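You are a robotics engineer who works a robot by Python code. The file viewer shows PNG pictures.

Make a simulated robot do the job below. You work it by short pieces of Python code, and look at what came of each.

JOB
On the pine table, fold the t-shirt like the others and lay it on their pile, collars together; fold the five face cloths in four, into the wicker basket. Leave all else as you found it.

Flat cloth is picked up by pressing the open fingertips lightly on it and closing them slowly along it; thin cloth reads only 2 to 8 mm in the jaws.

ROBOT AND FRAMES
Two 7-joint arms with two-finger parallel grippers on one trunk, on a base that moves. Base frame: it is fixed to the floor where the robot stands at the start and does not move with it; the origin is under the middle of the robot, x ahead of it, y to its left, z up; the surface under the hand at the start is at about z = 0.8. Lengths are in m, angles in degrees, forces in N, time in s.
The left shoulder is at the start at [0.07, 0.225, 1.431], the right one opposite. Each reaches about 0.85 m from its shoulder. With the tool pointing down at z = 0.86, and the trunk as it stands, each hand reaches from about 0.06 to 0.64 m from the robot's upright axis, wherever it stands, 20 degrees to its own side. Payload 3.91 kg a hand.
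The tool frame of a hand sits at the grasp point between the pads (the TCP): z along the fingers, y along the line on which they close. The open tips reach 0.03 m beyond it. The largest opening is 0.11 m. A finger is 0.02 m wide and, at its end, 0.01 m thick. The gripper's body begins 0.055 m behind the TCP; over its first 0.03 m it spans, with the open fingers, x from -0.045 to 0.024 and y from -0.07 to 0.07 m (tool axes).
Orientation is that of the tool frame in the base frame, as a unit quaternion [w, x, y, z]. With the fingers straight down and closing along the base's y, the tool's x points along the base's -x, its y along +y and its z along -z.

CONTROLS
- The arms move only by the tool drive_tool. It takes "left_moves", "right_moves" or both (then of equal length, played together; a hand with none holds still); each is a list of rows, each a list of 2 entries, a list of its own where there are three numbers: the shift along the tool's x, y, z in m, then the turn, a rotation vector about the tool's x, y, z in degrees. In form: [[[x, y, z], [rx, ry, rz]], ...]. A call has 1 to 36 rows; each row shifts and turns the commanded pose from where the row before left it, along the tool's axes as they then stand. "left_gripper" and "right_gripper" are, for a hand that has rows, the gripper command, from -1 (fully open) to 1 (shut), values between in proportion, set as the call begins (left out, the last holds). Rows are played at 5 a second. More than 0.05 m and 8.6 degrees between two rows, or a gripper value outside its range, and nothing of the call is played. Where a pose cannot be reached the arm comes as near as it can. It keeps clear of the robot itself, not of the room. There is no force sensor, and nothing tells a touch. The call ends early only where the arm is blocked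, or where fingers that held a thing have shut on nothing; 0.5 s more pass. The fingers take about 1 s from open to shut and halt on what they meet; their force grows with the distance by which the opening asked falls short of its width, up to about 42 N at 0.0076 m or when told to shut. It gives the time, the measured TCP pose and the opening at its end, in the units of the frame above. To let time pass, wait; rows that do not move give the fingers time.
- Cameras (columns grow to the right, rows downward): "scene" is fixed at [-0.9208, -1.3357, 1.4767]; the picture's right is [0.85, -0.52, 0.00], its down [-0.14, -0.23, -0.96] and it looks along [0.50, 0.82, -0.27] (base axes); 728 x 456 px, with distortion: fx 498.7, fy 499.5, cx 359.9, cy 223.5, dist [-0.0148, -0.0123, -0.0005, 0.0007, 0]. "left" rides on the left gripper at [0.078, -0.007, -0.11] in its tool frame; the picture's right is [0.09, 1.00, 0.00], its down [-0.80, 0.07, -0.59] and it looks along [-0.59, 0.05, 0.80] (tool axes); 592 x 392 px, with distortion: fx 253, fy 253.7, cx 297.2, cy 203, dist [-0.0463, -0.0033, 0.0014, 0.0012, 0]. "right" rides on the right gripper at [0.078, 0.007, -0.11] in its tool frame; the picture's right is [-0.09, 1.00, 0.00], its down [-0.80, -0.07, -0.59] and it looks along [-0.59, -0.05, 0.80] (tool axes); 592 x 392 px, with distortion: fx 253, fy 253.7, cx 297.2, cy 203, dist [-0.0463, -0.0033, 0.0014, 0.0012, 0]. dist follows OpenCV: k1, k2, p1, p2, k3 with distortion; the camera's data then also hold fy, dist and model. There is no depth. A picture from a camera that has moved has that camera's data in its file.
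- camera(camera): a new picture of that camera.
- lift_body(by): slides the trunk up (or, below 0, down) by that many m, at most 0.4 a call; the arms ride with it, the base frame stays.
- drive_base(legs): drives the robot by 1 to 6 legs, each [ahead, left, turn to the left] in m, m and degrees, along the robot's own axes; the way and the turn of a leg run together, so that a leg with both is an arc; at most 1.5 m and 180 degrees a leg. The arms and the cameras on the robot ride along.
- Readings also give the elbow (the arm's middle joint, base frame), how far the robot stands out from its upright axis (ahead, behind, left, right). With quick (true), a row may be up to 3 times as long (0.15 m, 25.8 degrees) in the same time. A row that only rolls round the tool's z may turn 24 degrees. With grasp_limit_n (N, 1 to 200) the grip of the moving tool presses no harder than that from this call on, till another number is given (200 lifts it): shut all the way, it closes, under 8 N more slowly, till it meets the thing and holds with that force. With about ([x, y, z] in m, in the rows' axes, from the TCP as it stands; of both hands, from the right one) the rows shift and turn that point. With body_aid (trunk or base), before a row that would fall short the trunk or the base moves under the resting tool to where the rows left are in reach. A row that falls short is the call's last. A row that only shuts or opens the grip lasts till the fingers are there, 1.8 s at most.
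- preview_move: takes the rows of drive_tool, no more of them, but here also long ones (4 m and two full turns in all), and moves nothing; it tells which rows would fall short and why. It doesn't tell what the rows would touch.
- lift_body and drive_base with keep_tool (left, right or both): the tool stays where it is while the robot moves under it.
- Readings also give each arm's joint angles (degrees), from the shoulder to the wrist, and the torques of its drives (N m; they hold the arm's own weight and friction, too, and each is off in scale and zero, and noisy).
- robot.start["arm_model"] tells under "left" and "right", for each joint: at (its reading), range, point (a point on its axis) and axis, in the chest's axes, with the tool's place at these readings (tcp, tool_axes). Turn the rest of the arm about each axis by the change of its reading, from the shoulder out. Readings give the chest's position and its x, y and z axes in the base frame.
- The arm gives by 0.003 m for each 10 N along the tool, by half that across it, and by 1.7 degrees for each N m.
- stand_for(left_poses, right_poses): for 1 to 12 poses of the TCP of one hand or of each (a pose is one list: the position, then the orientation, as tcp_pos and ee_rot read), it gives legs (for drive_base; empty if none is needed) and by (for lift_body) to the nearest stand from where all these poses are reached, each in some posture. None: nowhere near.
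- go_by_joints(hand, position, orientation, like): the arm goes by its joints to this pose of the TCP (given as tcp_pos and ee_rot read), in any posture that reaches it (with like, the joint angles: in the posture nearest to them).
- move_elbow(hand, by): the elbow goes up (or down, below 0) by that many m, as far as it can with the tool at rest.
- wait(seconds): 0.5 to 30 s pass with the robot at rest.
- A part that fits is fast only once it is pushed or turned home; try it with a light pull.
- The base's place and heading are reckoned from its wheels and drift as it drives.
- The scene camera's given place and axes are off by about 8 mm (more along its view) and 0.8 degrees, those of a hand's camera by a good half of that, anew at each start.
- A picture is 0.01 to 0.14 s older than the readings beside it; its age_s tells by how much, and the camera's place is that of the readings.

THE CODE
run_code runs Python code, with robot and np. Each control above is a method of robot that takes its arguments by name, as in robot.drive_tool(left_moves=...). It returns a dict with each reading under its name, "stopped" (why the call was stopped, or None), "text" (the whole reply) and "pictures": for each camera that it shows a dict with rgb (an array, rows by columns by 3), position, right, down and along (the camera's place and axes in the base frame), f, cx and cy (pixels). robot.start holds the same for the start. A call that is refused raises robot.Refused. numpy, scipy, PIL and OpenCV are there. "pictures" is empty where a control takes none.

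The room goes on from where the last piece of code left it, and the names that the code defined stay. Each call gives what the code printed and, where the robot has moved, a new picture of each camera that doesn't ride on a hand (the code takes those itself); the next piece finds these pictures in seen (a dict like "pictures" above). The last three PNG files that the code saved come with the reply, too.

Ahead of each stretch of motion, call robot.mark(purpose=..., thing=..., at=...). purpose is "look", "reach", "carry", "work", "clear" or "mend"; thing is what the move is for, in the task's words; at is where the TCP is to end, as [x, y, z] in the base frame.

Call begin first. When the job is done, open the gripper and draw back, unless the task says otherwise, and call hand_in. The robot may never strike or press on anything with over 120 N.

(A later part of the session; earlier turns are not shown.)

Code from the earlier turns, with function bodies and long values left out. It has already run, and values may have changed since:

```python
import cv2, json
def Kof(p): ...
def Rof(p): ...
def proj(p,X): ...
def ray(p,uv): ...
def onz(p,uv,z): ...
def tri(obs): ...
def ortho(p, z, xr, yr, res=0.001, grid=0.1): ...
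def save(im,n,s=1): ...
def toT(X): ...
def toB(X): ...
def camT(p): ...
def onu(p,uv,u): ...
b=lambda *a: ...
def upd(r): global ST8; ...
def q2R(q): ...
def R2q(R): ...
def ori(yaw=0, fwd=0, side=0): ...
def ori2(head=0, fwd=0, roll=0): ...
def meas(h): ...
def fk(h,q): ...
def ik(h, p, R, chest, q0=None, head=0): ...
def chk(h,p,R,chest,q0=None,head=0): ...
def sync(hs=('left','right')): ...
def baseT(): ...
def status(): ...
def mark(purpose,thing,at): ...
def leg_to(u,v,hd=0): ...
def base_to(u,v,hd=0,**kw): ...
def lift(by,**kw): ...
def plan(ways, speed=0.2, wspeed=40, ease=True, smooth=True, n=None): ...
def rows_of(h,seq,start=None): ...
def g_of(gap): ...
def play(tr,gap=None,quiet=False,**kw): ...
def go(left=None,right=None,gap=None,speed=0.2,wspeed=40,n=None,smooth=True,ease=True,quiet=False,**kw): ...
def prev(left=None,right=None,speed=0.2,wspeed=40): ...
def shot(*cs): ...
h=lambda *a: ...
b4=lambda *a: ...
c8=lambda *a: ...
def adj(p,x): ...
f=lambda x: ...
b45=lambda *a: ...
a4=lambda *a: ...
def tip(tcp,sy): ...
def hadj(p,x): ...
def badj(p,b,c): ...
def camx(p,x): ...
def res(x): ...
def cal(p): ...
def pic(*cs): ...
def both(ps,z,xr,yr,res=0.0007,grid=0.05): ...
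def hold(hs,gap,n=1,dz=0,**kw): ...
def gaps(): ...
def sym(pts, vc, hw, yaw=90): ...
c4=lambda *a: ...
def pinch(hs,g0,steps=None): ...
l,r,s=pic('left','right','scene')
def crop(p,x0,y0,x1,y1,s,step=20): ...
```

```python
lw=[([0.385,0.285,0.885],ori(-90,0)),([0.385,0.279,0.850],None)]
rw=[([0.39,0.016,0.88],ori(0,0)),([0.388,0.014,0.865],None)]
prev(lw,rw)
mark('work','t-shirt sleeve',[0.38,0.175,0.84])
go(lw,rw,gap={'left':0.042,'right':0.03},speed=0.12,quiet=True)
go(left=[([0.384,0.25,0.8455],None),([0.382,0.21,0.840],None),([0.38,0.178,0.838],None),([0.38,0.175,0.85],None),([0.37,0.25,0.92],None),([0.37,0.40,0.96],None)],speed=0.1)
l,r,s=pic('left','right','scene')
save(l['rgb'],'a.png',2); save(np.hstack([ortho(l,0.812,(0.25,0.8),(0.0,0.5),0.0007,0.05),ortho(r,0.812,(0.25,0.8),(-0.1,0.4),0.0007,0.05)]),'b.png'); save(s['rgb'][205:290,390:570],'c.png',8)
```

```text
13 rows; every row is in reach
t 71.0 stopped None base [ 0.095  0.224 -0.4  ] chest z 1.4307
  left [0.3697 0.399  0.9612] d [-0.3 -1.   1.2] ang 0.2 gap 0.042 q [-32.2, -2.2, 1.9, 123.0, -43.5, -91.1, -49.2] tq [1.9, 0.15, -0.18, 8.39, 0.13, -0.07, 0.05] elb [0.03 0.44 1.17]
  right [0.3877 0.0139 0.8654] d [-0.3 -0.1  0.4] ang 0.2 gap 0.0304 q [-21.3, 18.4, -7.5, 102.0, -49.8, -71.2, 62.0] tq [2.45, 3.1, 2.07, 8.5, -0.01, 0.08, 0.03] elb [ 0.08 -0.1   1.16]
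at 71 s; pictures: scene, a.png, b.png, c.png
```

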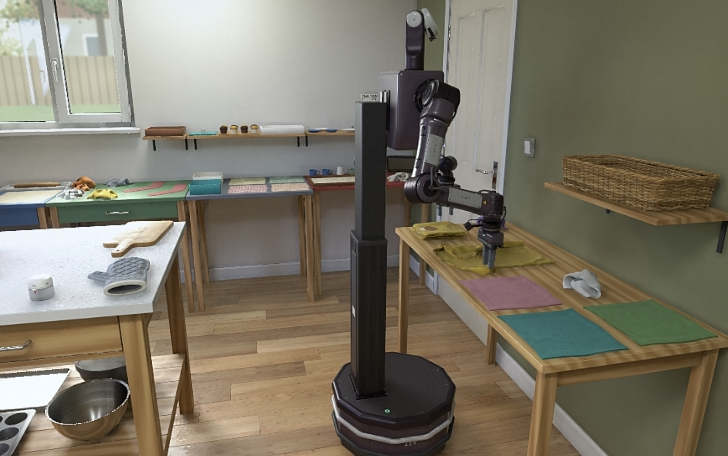

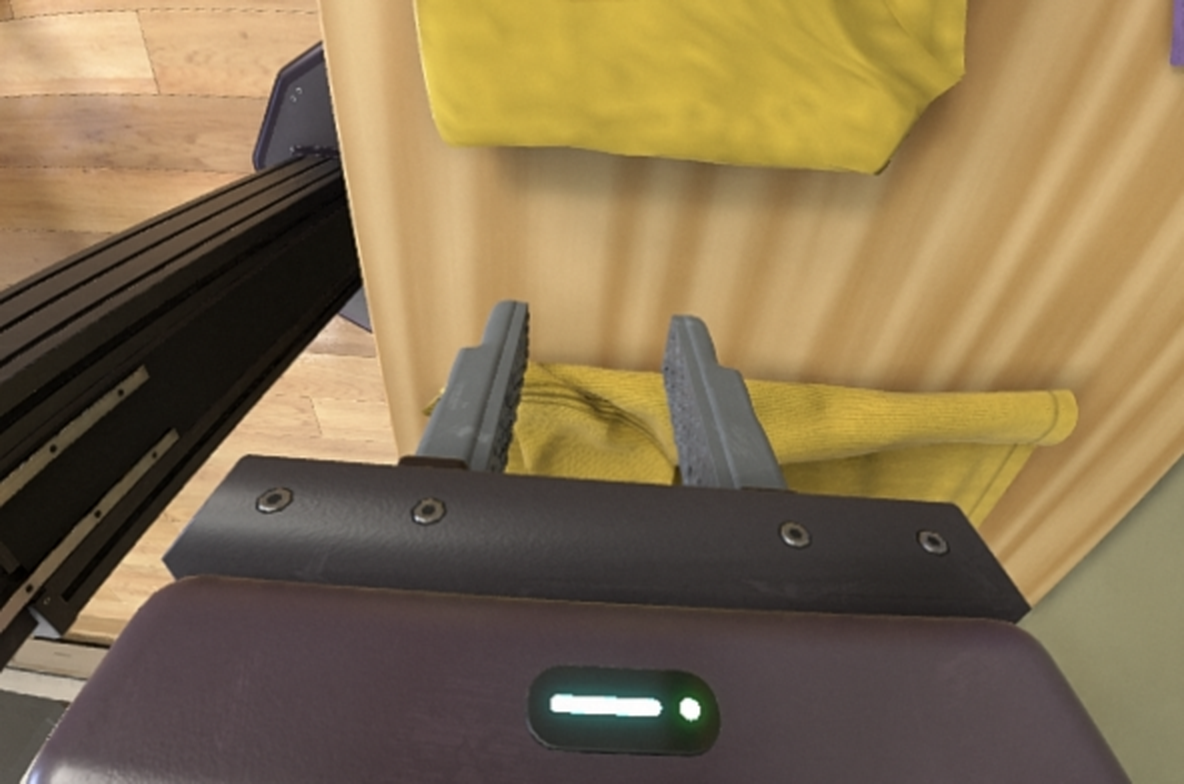

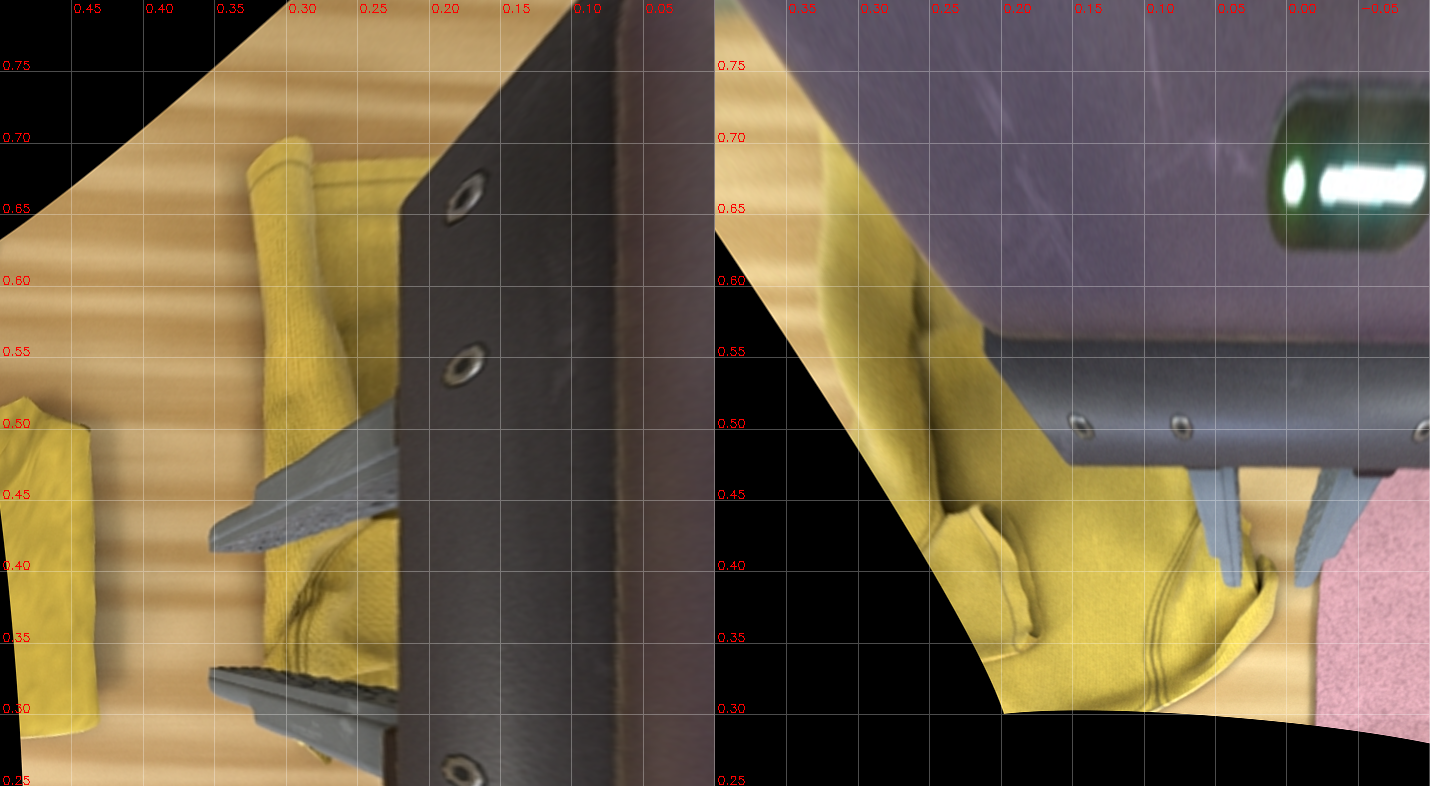

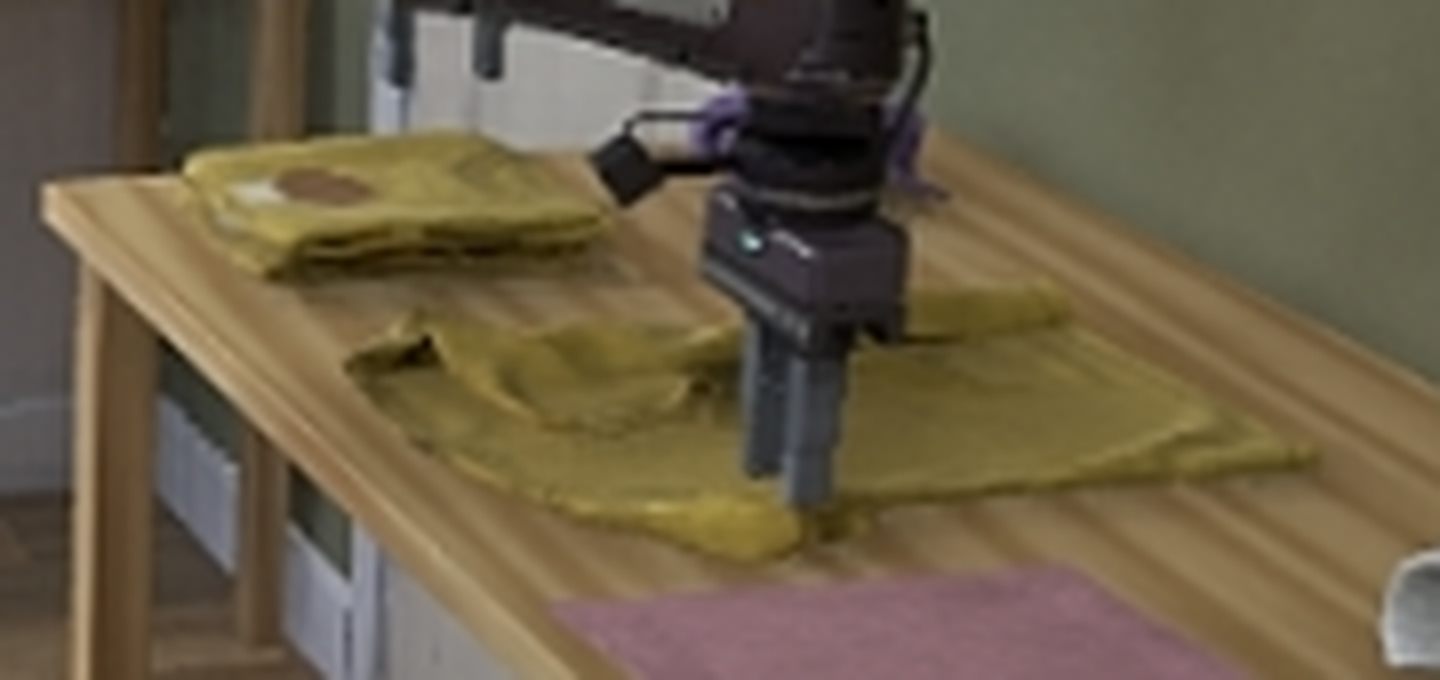

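```python
mark('reach','t-shirt sleeve',[0.388,0.011,0.834])
go(right=[([0.388,0.010,0.834],None)],speed=0.08)
r=pic('right'); a=r['rgb'][60:260,150:450]
hold(['right'],0.017); hold(['right'],0.0); print(gaps())
r=pic('right'); save(np.hstack([a,r['rgb'][60:260,150:450]]),'a.png',2.5)
```

```text
t 71.9 stopped None base [ 0.095  0.224 -0.4  ] chest z 1.4308
  left [0.3696 0.3989 0.9613] d [-0.4 -1.1  1.3] ang 0.2 gap 0.042 q [-32.1, -2.0, 1.7, 123.0, -43.4, -91.2, -48.9] tq [1.02, 0.25, -0.06, 8.34, 0.03, 0.08, 0.03] elb [0.03 0.44 1.17]
  right [0.388  0.0098 0.8349] d [ 0.  -0.2  0.9] ang 0.3 gap 0.0304 q [-19.2, 22.3, -13.2, 96.3, -42.1, -65.6, 59.8] tq [1.53, 4.37, 2.24, 7.41, -0.02, 0.08, -0.05] elb [ 0.09 -0.11  1.16]
(0.042, 0.0024)
at 79 s; pictures: scene, a.png
```

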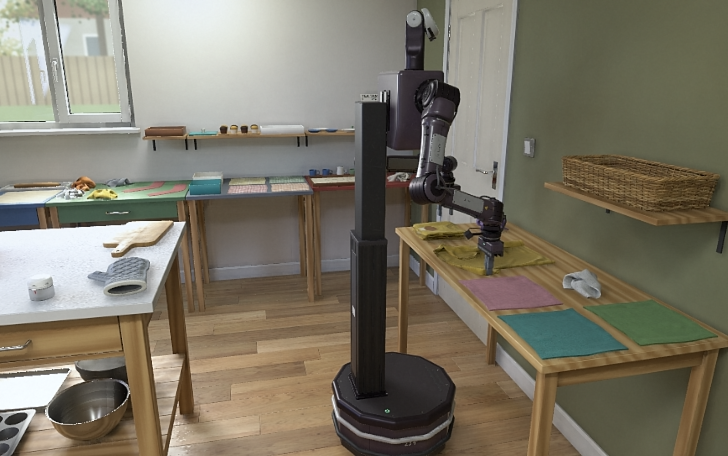

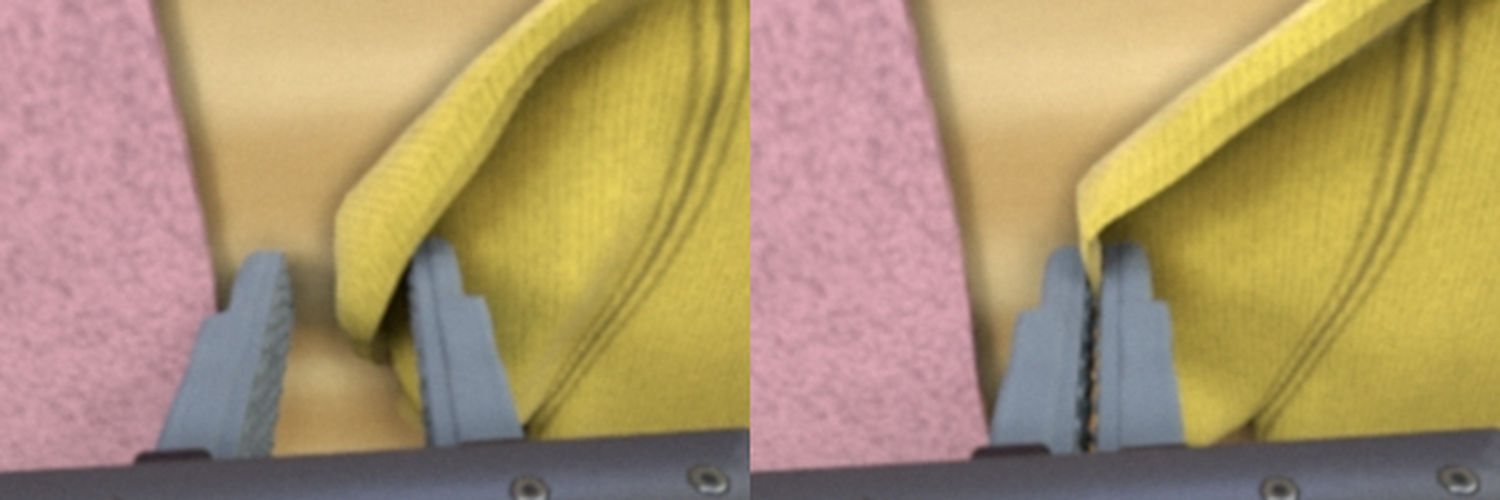

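```python
rw=[([0.374,0.003,0.865],ori(0,0)),([0.364,0.045,0.92],None),([0.36,0.12,0.94],None),([0.36,0.195,0.912],ori(0,0,-5)),([0.362,0.24,0.868],ori(0,0,-10))]
prev(right=rw)
mark('work','t-shirt sleeve',rw[-1][0])
go(right=rw,speed=0.11,wspeed=30)
l,r,s=pic('left','right','scene')
save(r['rgb'],'a.png',2); save(np.hstack([ortho(l,0.812,(0.25,0.8),(0.0,0.5),0.0007,0.05),ortho(r,0.812,(0.25,0.8),(-0.1,0.4),0.0007,0.05)]),'b.png'); save(s['rgb'][205:290,390:570],'c.png',8)
```

```text
9 rows; every row is in reach
t 82.6 stopped None base [ 0.095  0.224 -0.4  ] chest z 1.4312
  left [0.3701 0.4004 0.9608] d [0.1 0.4 0.8] ang 0.2 gap 0.042 q [-31.7, -2.7, 2.8, 122.6, -46.7, -91.3, -46.9] tq [1.38, -0.45, 0.0, 8.48, 0.01, 0.04, 0.02] elb [0.03 0.43 1.17]
  right [0.3612 0.2398 0.8686] d [-0.8 -0.2  0.6] ang 0.2 gap 0.0024 q [2.8, 7.0, -54.5, 85.4, -38.3, -89.1, 92.2] tq [3.73, -7.38, 0.88, 9.25, 0.0, -0.1, 0.08] elb [ 0.19 -0.02  1.13]
at 83 s; pictures: scene, a.png, b.png, c.png
```

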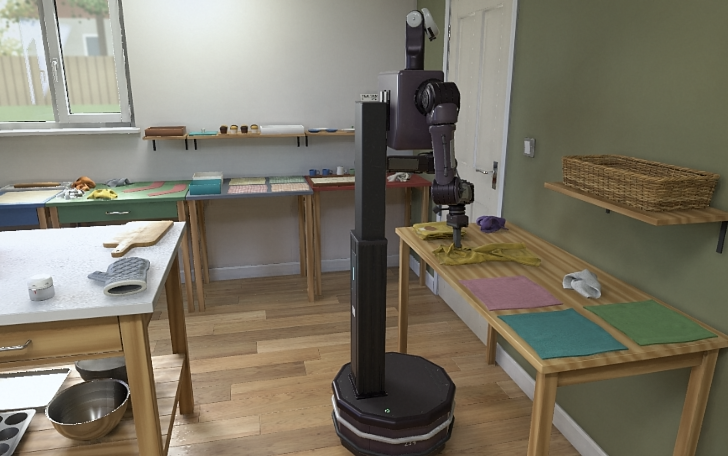

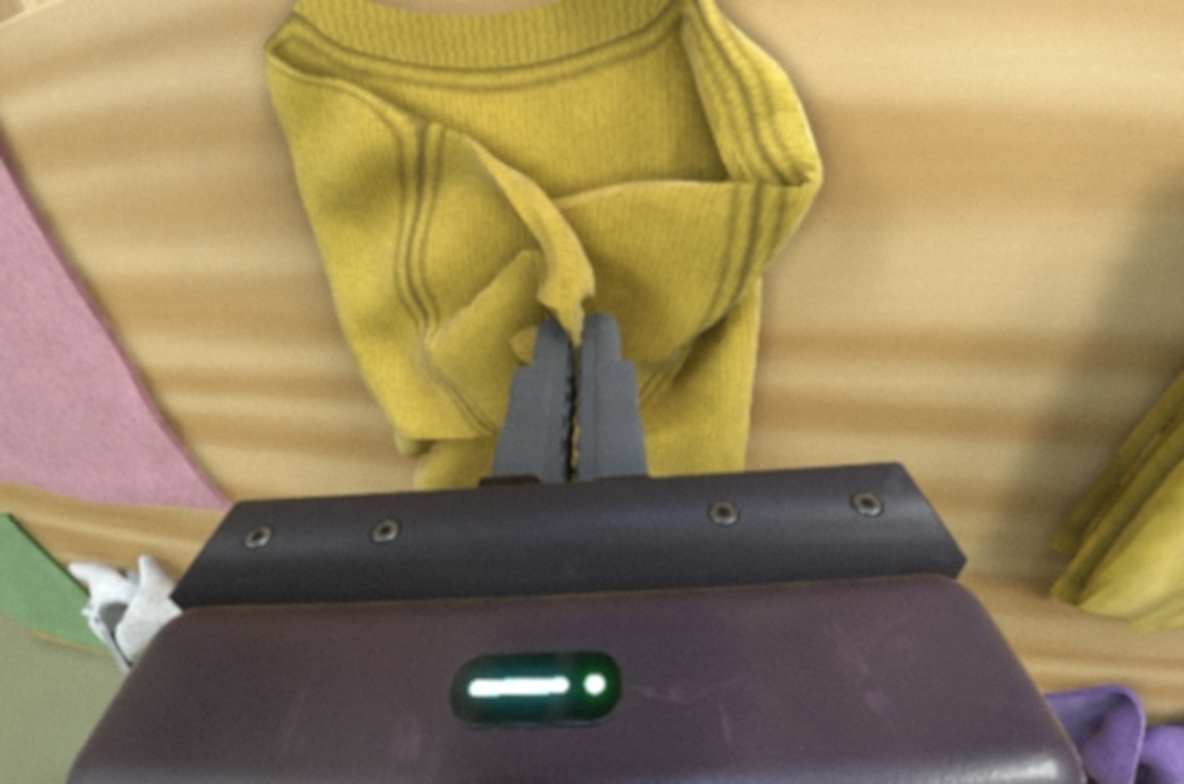

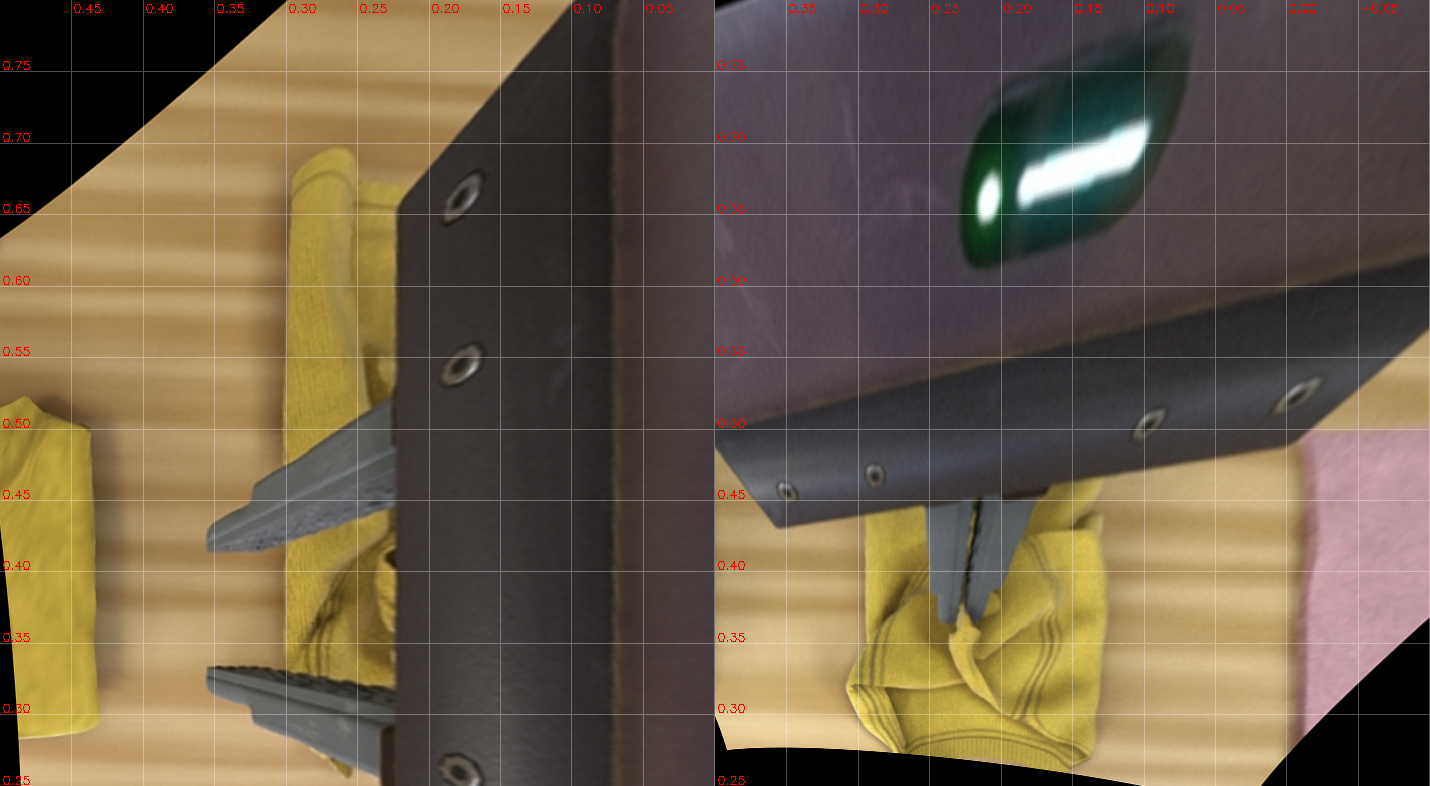

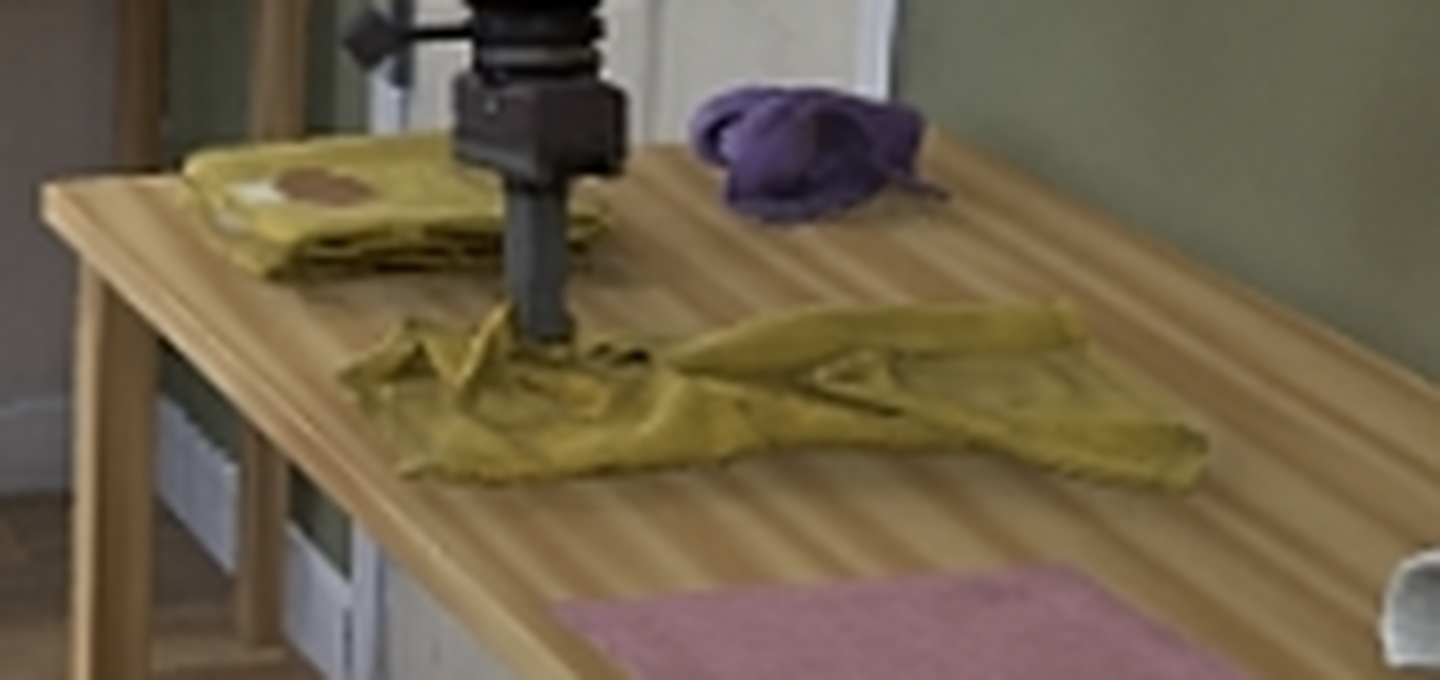

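```python
lw=[([0.56,0.33,0.98],ori(-90,0,-12))]
prev(lw)
mark('look','t-shirt',lw[-1][0])
go(left=lw,speed=0.15)
l=pic('left')
save(l['rgb'],'a.png',2); save(np.hstack([ortho(l,0.81,(0.25,0.8),(0.0,0.5),0.0007,0.05),ortho(s,0.81,(0.25,0.8),(0.0,0.5),0.0007,0.05)]),'b.png')
```

```text
6 rows; every row is in reach
t 86.0 stopped None base [ 0.095  0.224 -0.4  ] chest z 1.4309
  left [0.5599 0.3291 0.9806] d [-0.1 -0.9  0.6] ang 0.5 gap 0.042 q [3.3, -9.3, -9.5, 94.3, 26.4, -98.0, -106.1] tq [10.54, -3.22, -0.74, 8.55, -0.29, -0.03, -0.02] elb [0.21 0.39 1.14]
  right [0.3609 0.2398 0.8688] d [-1.1 -0.2  0.8] ang 0.3 gap 0.0024 q [2.7, 7.1, -54.6, 85.7, -38.2, -89.2, 92.3] tq [3.83, -7.67, 1.48, 8.84, -0.04, -0.15, -0.01] elb [ 0.19 -0.02  1.13]
at 86 s; pictures: scene, a.png, b.png
```

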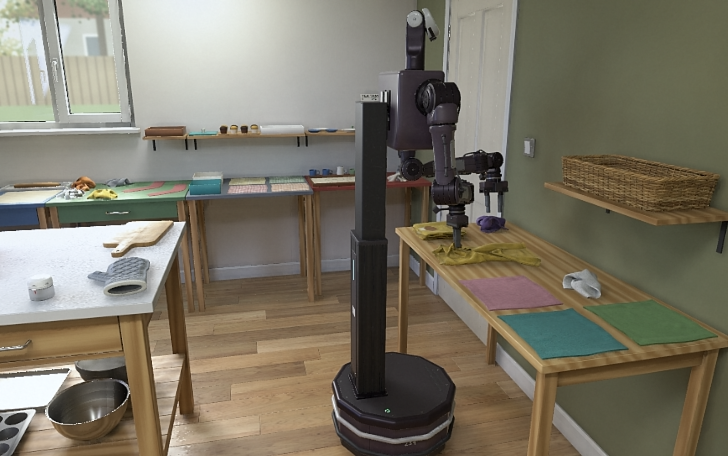

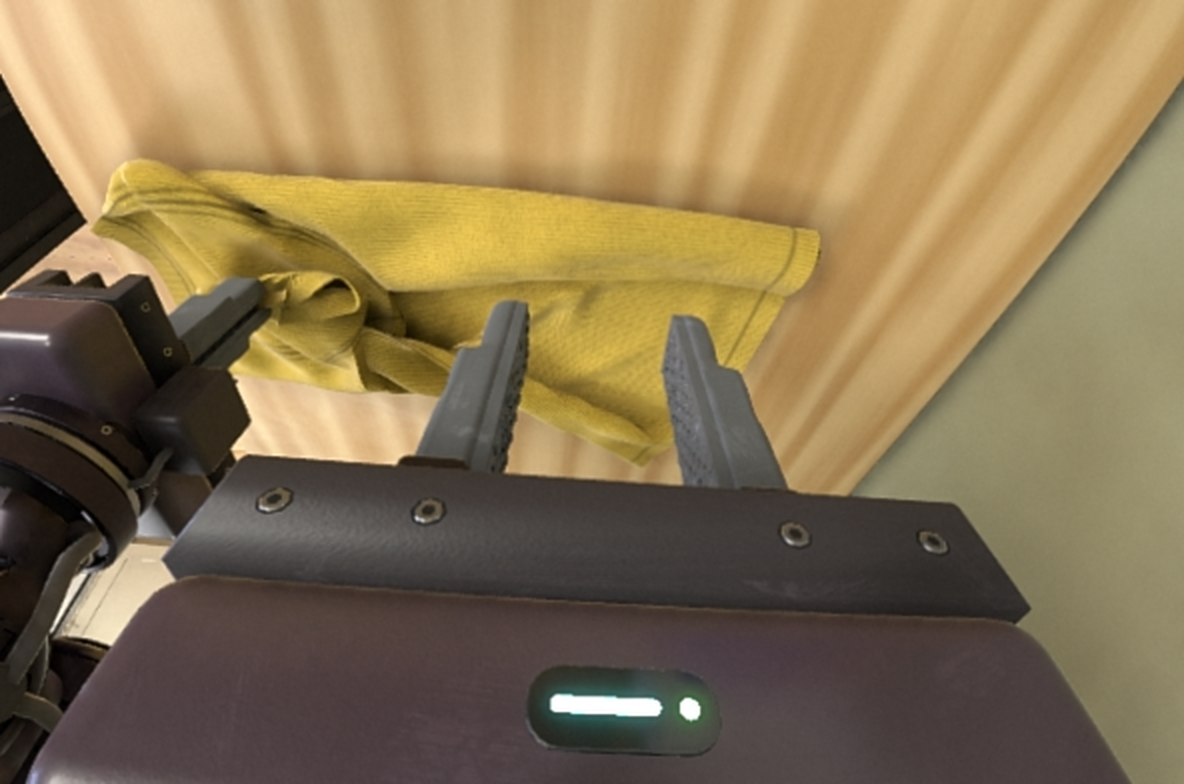

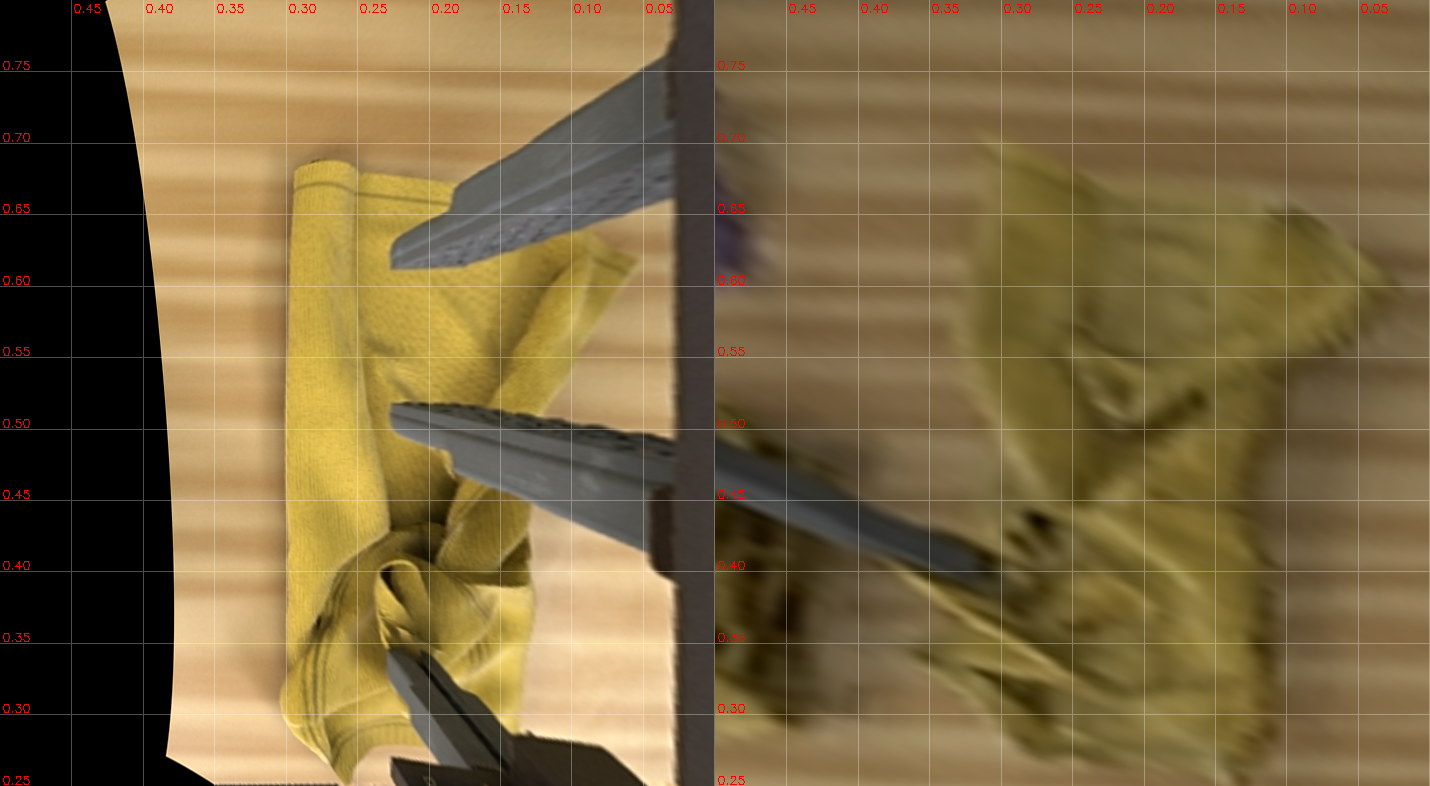

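```python
lB=l
save(np.hstack([crop(l,260,130,400,250,5),crop(s,500,235,560,275,15,5)[:600,:900]]),'a.png')
for cz in (1.37,1.33):
    ch=[0.096,0.224,cz]; print(cz); q=None
    for p,R in [([0.63,0.09,0.83],ori(-90,0,-25)),([0.63,0.09,0.83],ori(0,25,0)),([0.63,0.09,0.83],ori(-90,0,-45)),([0.685,0.19,0.84],ori(-90,0,-55)),([0.685,0.19,0.84],ori(0,25,0))]:
        q=chk('left',p,R,ch,q)
```

```text
1.37
left [0.63 0.09 0.83] err 0.002 0.4 [ 45. -21. -12.  12. -26. -47. -46.] elbow [0.38 0.34 1.19] wrist [0.63 0.17 1.  ]
left [0.63 0.09 0.83] err 0.000 0.0 [ 32. -21. -53.  33.  11. -54.  47.] elbow [0.32 0.33 1.14] wrist [0.55 0.09 1.  ]
left [0.63 0.09 0.83] err 0.000 0.0 [  54.  -15. -121.   12.  -15.   40.   57.] elbow [0.39 0.35 1.2 ] wrist [0.63 0.22 0.96]
left [0.685 0.19  0.84 ] err 0.011 2.5 [  53.   -6. -120.    7.    0.   55.   61.] elbow [0.39 0.4  1.18] wrist [0.67 0.34 0.96]
left [0.685 0.19  0.84 ] err 0.000 0.0 [  61.   -7. -105.   36.  -41.  -25.  129.] elbow [0.42 0.39 1.22] wrist [0.6  0.19 1.01]
1.33
left [0.63 0.09 0.83] err 0.000 0.0 [ 35. -21. -10.  35. -27. -62. -45.] elbow [0.34 0.34 1.11] wrist [0.63 0.17 1.  ]
left [0.63 0.09 0.83] err 0.000 0.0 [ 27. -21. -48.  44.  24. -60.  29.] elbow [0.3  0.33 1.09] wrist [0.55 0.09 1.  ]
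left [0.63 0.09 0.83] err 0.000 0.0 [ 46. -14. -16.  14. -52. -29. -30.] elbow [0.38 0.37 1.14] wrist [0.63 0.22 0.96]
left [0.685 0.19  0.84 ] err 0.000 0.0 [ 49.  -9.  47.   6. -25. -63. -91.] elbow [0.4  0.41 1.15] wrist [0.69 0.35 0.95]
left [0.685 0.19  0.84 ] err 0.000 0.0 [ 24. -21. -24.  51.  35. -54.  -4.] elbow [0.29 0.33 1.09] wrist [0.6  0.19 1.01]
at 86 s; pictures: a.png
```

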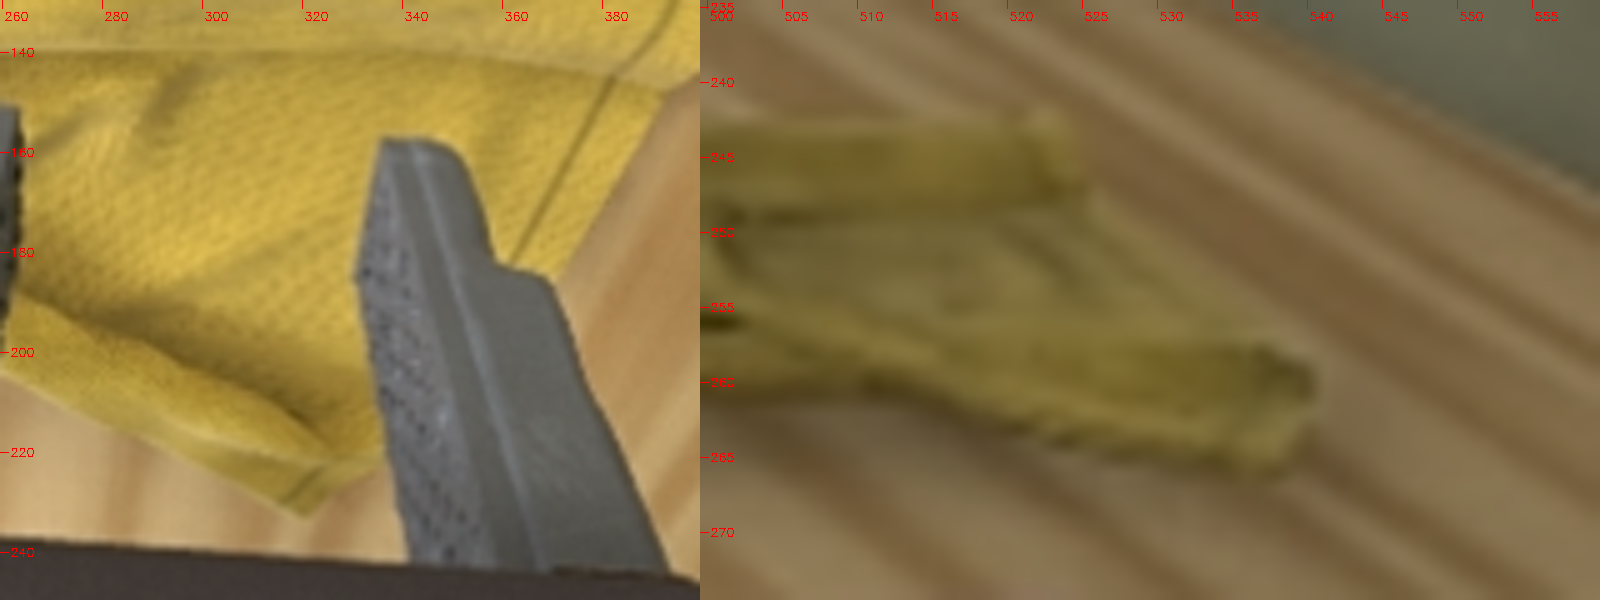

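```python
mark('work','t-shirt sleeve',[0.378,0.275,0.85])
go(right=[([0.378,0.222,0.855],ori(0,0,-10))],speed=0.06,quiet=True)
hold(['right'],0.035)
go(right=[([0.38,0.25,0.849],ori(0,0,-5)),([0.38,0.278,0.849],ori(0,0,0)),([0.38,0.28,0.87],None)],speed=0.07,quiet=True)
mark('reach','t-shirt hem corner',[0.59,0.07,0.88])
rw=[([0.43,0.20,0.91],ori(5,5,0)),([0.585,0.075,0.89],ori2(0,18,-28))]
lw=[([0.50,0.38,0.98],ori(-90,0,-16)),([0.45,0.36,0.98],ori(-90,0,-16))]
prev(lw,rw)
go(lw,rw,gap={'right':0.035},speed=0.16)
l,r,s=pic('left','right','scene')
save(r['rgb'],'a.png',2); save(np.hstack([ortho(l,0.81,(0.25,0.8),(-0.05,0.45),0.0007,0.05),ortho(r,0.805,(0.25,0.8),(-0.1,0.4),0.0007,0.05)]),'b.png'); save(l['rgb'],'c.png',2)
```

```text
8 rows; every row is in reach
t 93.5 stopped None base [ 0.095  0.224 -0.4  ] chest z 1.4313
  left [0.4501 0.3594 0.9808] d [ 0.1 -0.6  0.8] ang 0.4 gap 0.042 q [-17.0, -8.3, -9.0, 114.3, 38.9, -98.9, -122.2] tq [5.28, -1.95, -1.04, 8.46, -0.22, -0.1, 0.03] elb [0.1  0.4  1.14]
  right [0.5838 0.075  0.8909] d [-1.2  0.   0.9] ang 0.2 gap 0.0354 q [10.9, 23.1, -34.5, 84.5, -30.9, -61.2, 93.7] tq [7.94, 1.04, 4.98, 8.77, 0.43, 0.12, 0.08] elb [ 0.24 -0.11  1.16]
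at 94 s; pictures: scene, a.png, b.png, c.png
```

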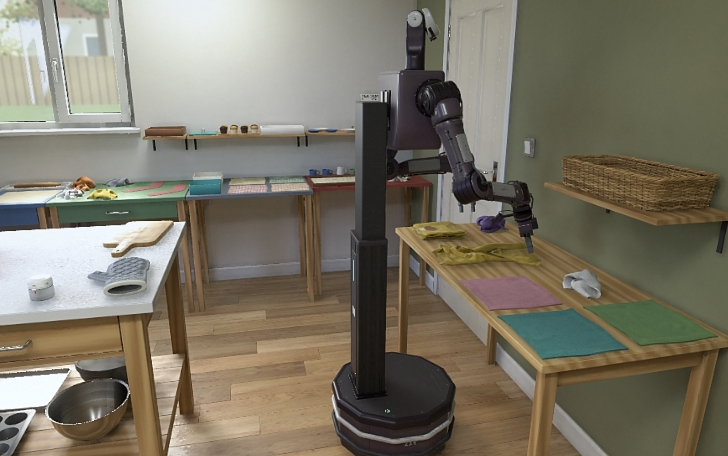

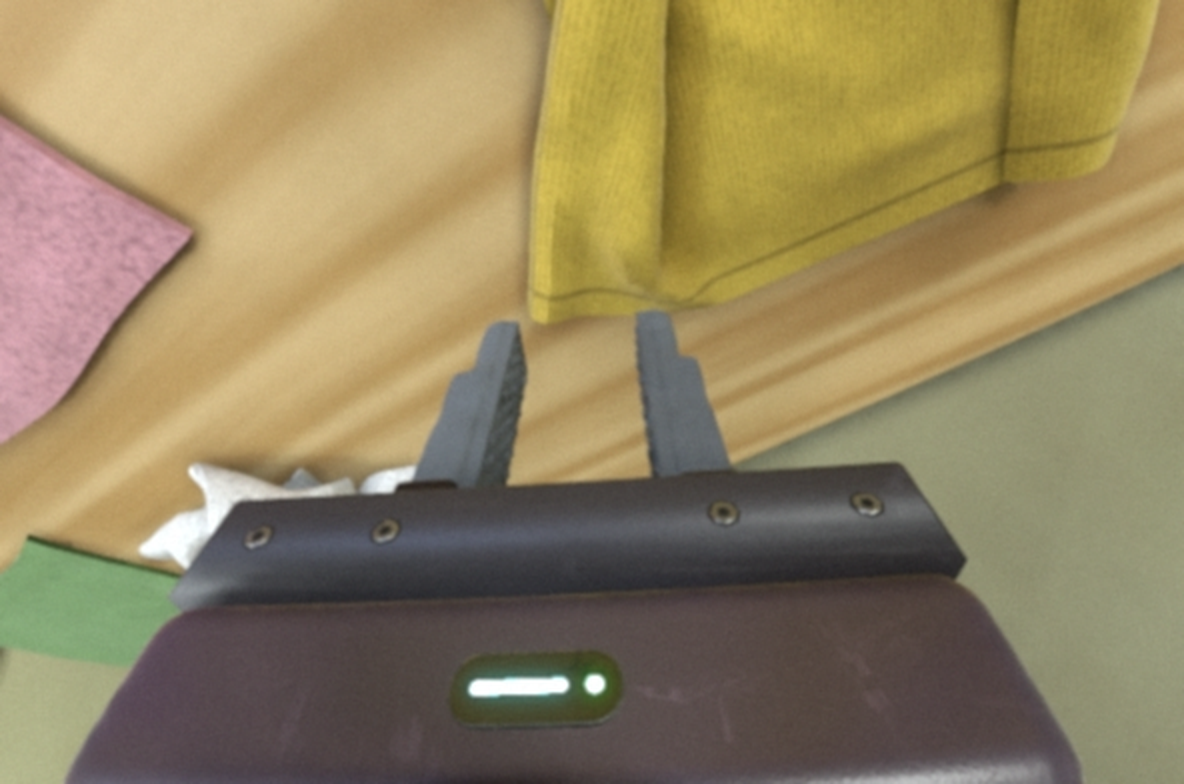

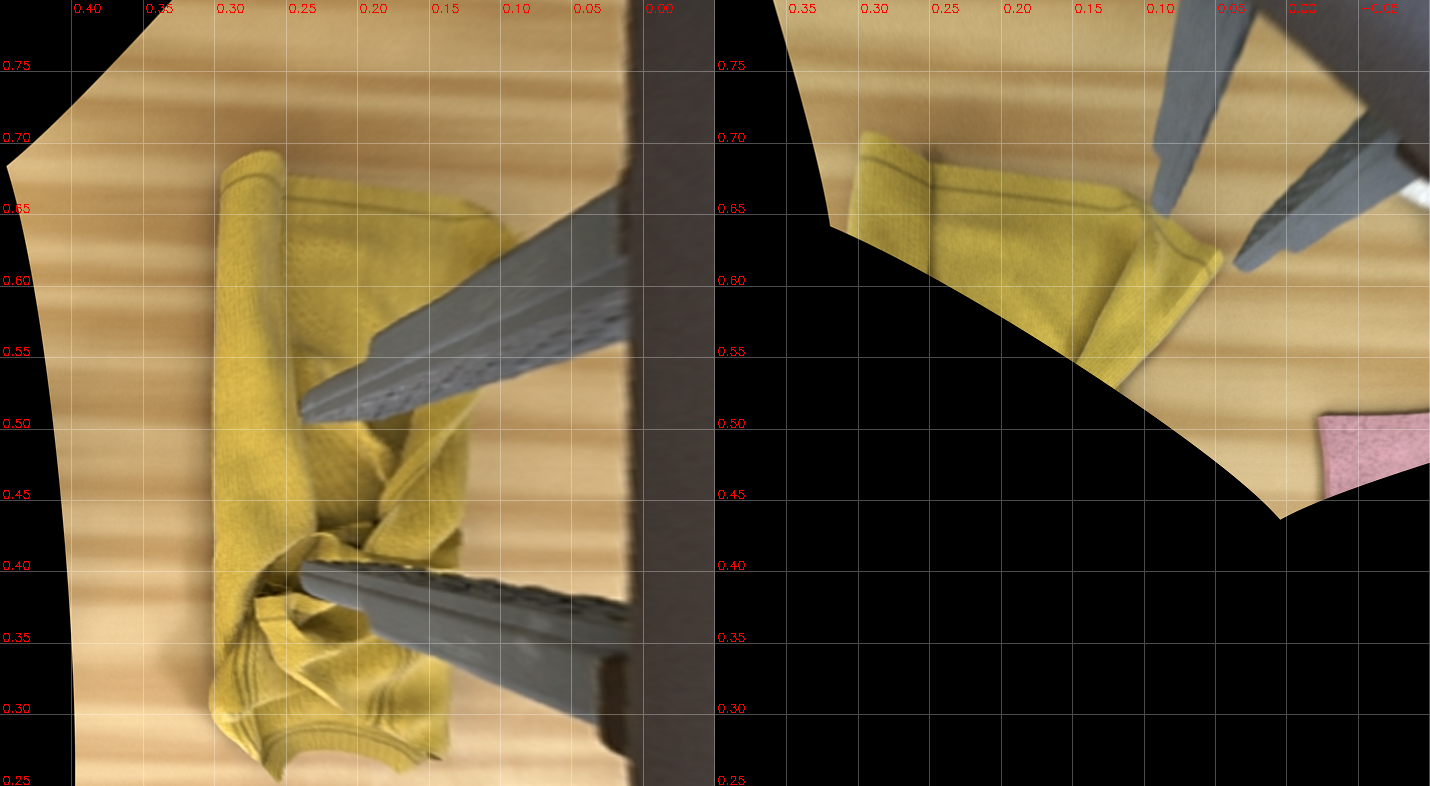

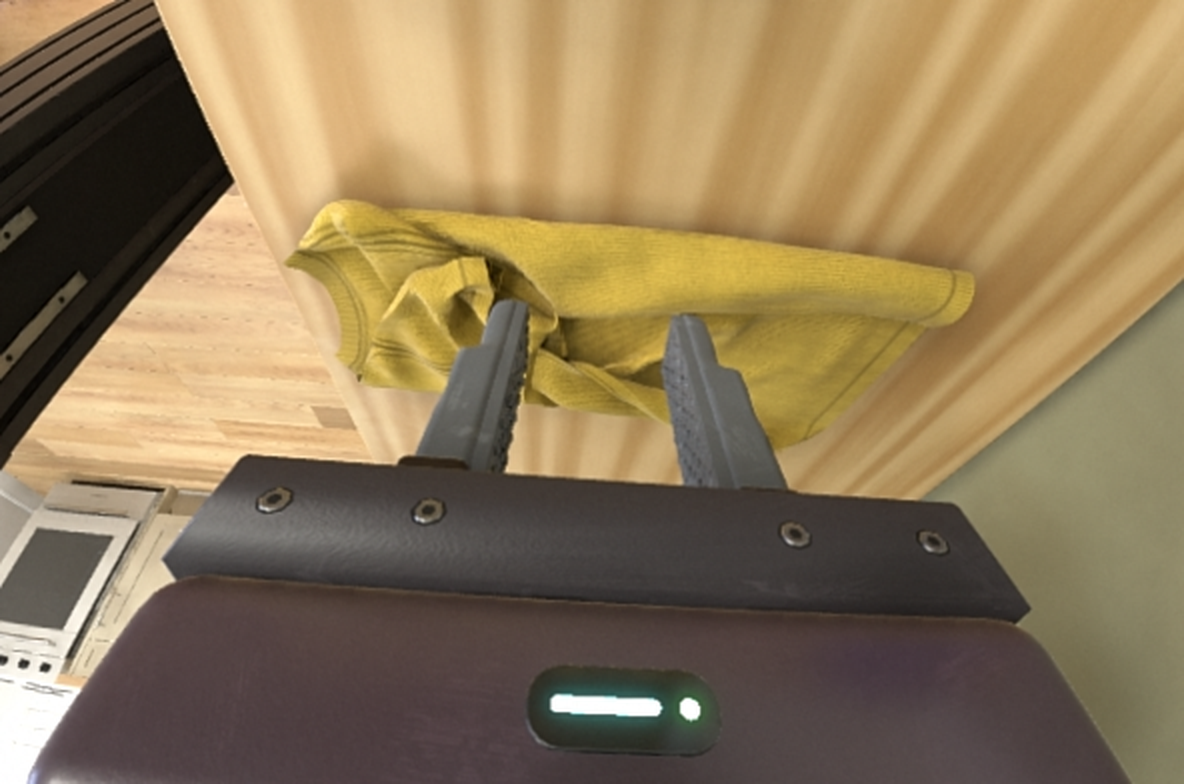

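```python
mark('reach','t-shirt hem corner',[0.607,0.071,0.832])
go(right=[([0.603,0.073,0.85],ori2(-40,15)),([0.607,0.071,0.8315],None)],speed=0.08)
r=pic('right'); a=r['rgb'][60:260,150:450]
hold(['right'],0.024); hold(['right'],0.014); hold(['right'],0.0); print(gaps())
r=pic('right'); save(np.hstack([a,r['rgb'][60:260,150:450]]),'a.png',2.5)
rw=[([0.63,0.07,0.865],ori2(-25,18)),([0.652,0.10,0.893],ori2(-5,20)),([0.654,0.145,0.885],ori(0,20,-5)),([0.654,0.168,0.858],ori(0,20,-10))]
prev(right=rw)
```

```text
t 94.8 stopped None base [ 0.095  0.224 -0.4  ] chest z 1.4313
  left [0.4495 0.3597 0.9809] d [-0.5 -0.3  0.9] ang 0.4 gap 0.042 q [-17.0, -8.3, -9.0, 114.3, 38.9, -98.8, -122.2] tq [5.84, -2.24, -0.69, 8.11, -0.26, -0.12, -0.01] elb [0.1  0.4  1.14]
  right [0.6064 0.072  0.8335] d [-0.6  1.   2. ] ang 0.5 gap 0.0354 q [20.0, 13.8, -40.4, 62.2, -19.6, -64.0, 95.1] tq [8.76, 0.36, 3.79, 6.75, 0.34, 0.04, -0.01] elb [ 0.28 -0.06  1.16]
(0.042, 0.0044)
8 rows; every row is in reach
at 102 s; pictures: scene, a.png
```

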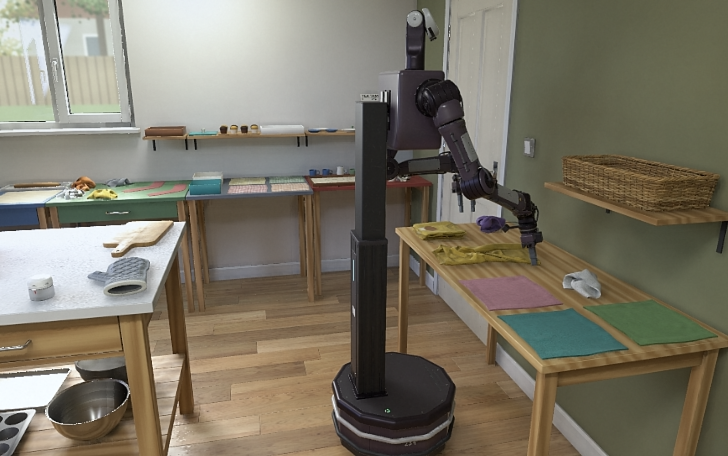

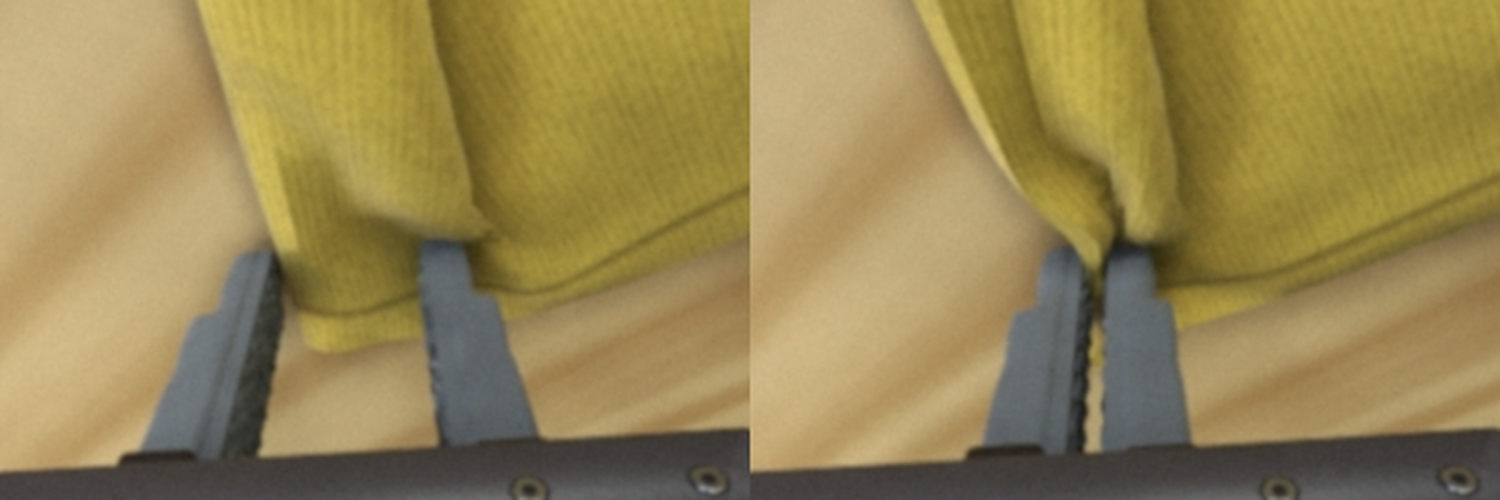

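```python
rw=[([0.63,0.068,0.86],ori2(-25,18)),([0.652,0.095,0.882],ori2(-5,20)),([0.655,0.135,0.876],ori(0,20,-5)),([0.655,0.158,0.856],ori(0,20,-10))]
mark('work','t-shirt hem corner',rw[-1][0])
go(right=rw,speed=0.08,wspeed=30)
l,r,s=pic('left','right','scene')
save(r['rgb'],'a.png',2); save(np.hstack([ortho(l,0.81,(0.25,0.8),(-0.05,0.45),0.0007,0.05),ortho(r,0.81,(0.25,0.8),(-0.1,0.4),0.0007,0.05)]),'b.png'); save(s['rgb'][205:290,390:570],'c.png',8)
```

```text
t 104.9 stopped None base [ 0.095  0.224 -0.4  ] chest z 1.4309
  left [0.4502 0.3598 0.9808] d [ 0.2 -0.2  0.8] ang 0.4 gap 0.042 q [-17.1, -8.3, -9.0, 114.5, 38.9, -98.9, -122.2] tq [5.27, -2.23, -0.9, 8.28, -0.23, -0.12, 0.01] elb [0.1  0.4  1.14]
  right [0.6547 0.1588 0.8571] d [-0.3  0.8  1.1] ang 0.5 gap 0.0031 q [34.8, 7.1, -60.5, 51.8, -21.9, -58.7, 73.0] tq [11.45, -3.78, 5.29, 7.57, 0.48, 0.01, 0.02] elb [ 0.35 -0.02  1.19]
at 105 s; pictures: scene, a.png, b.png, c.png
```

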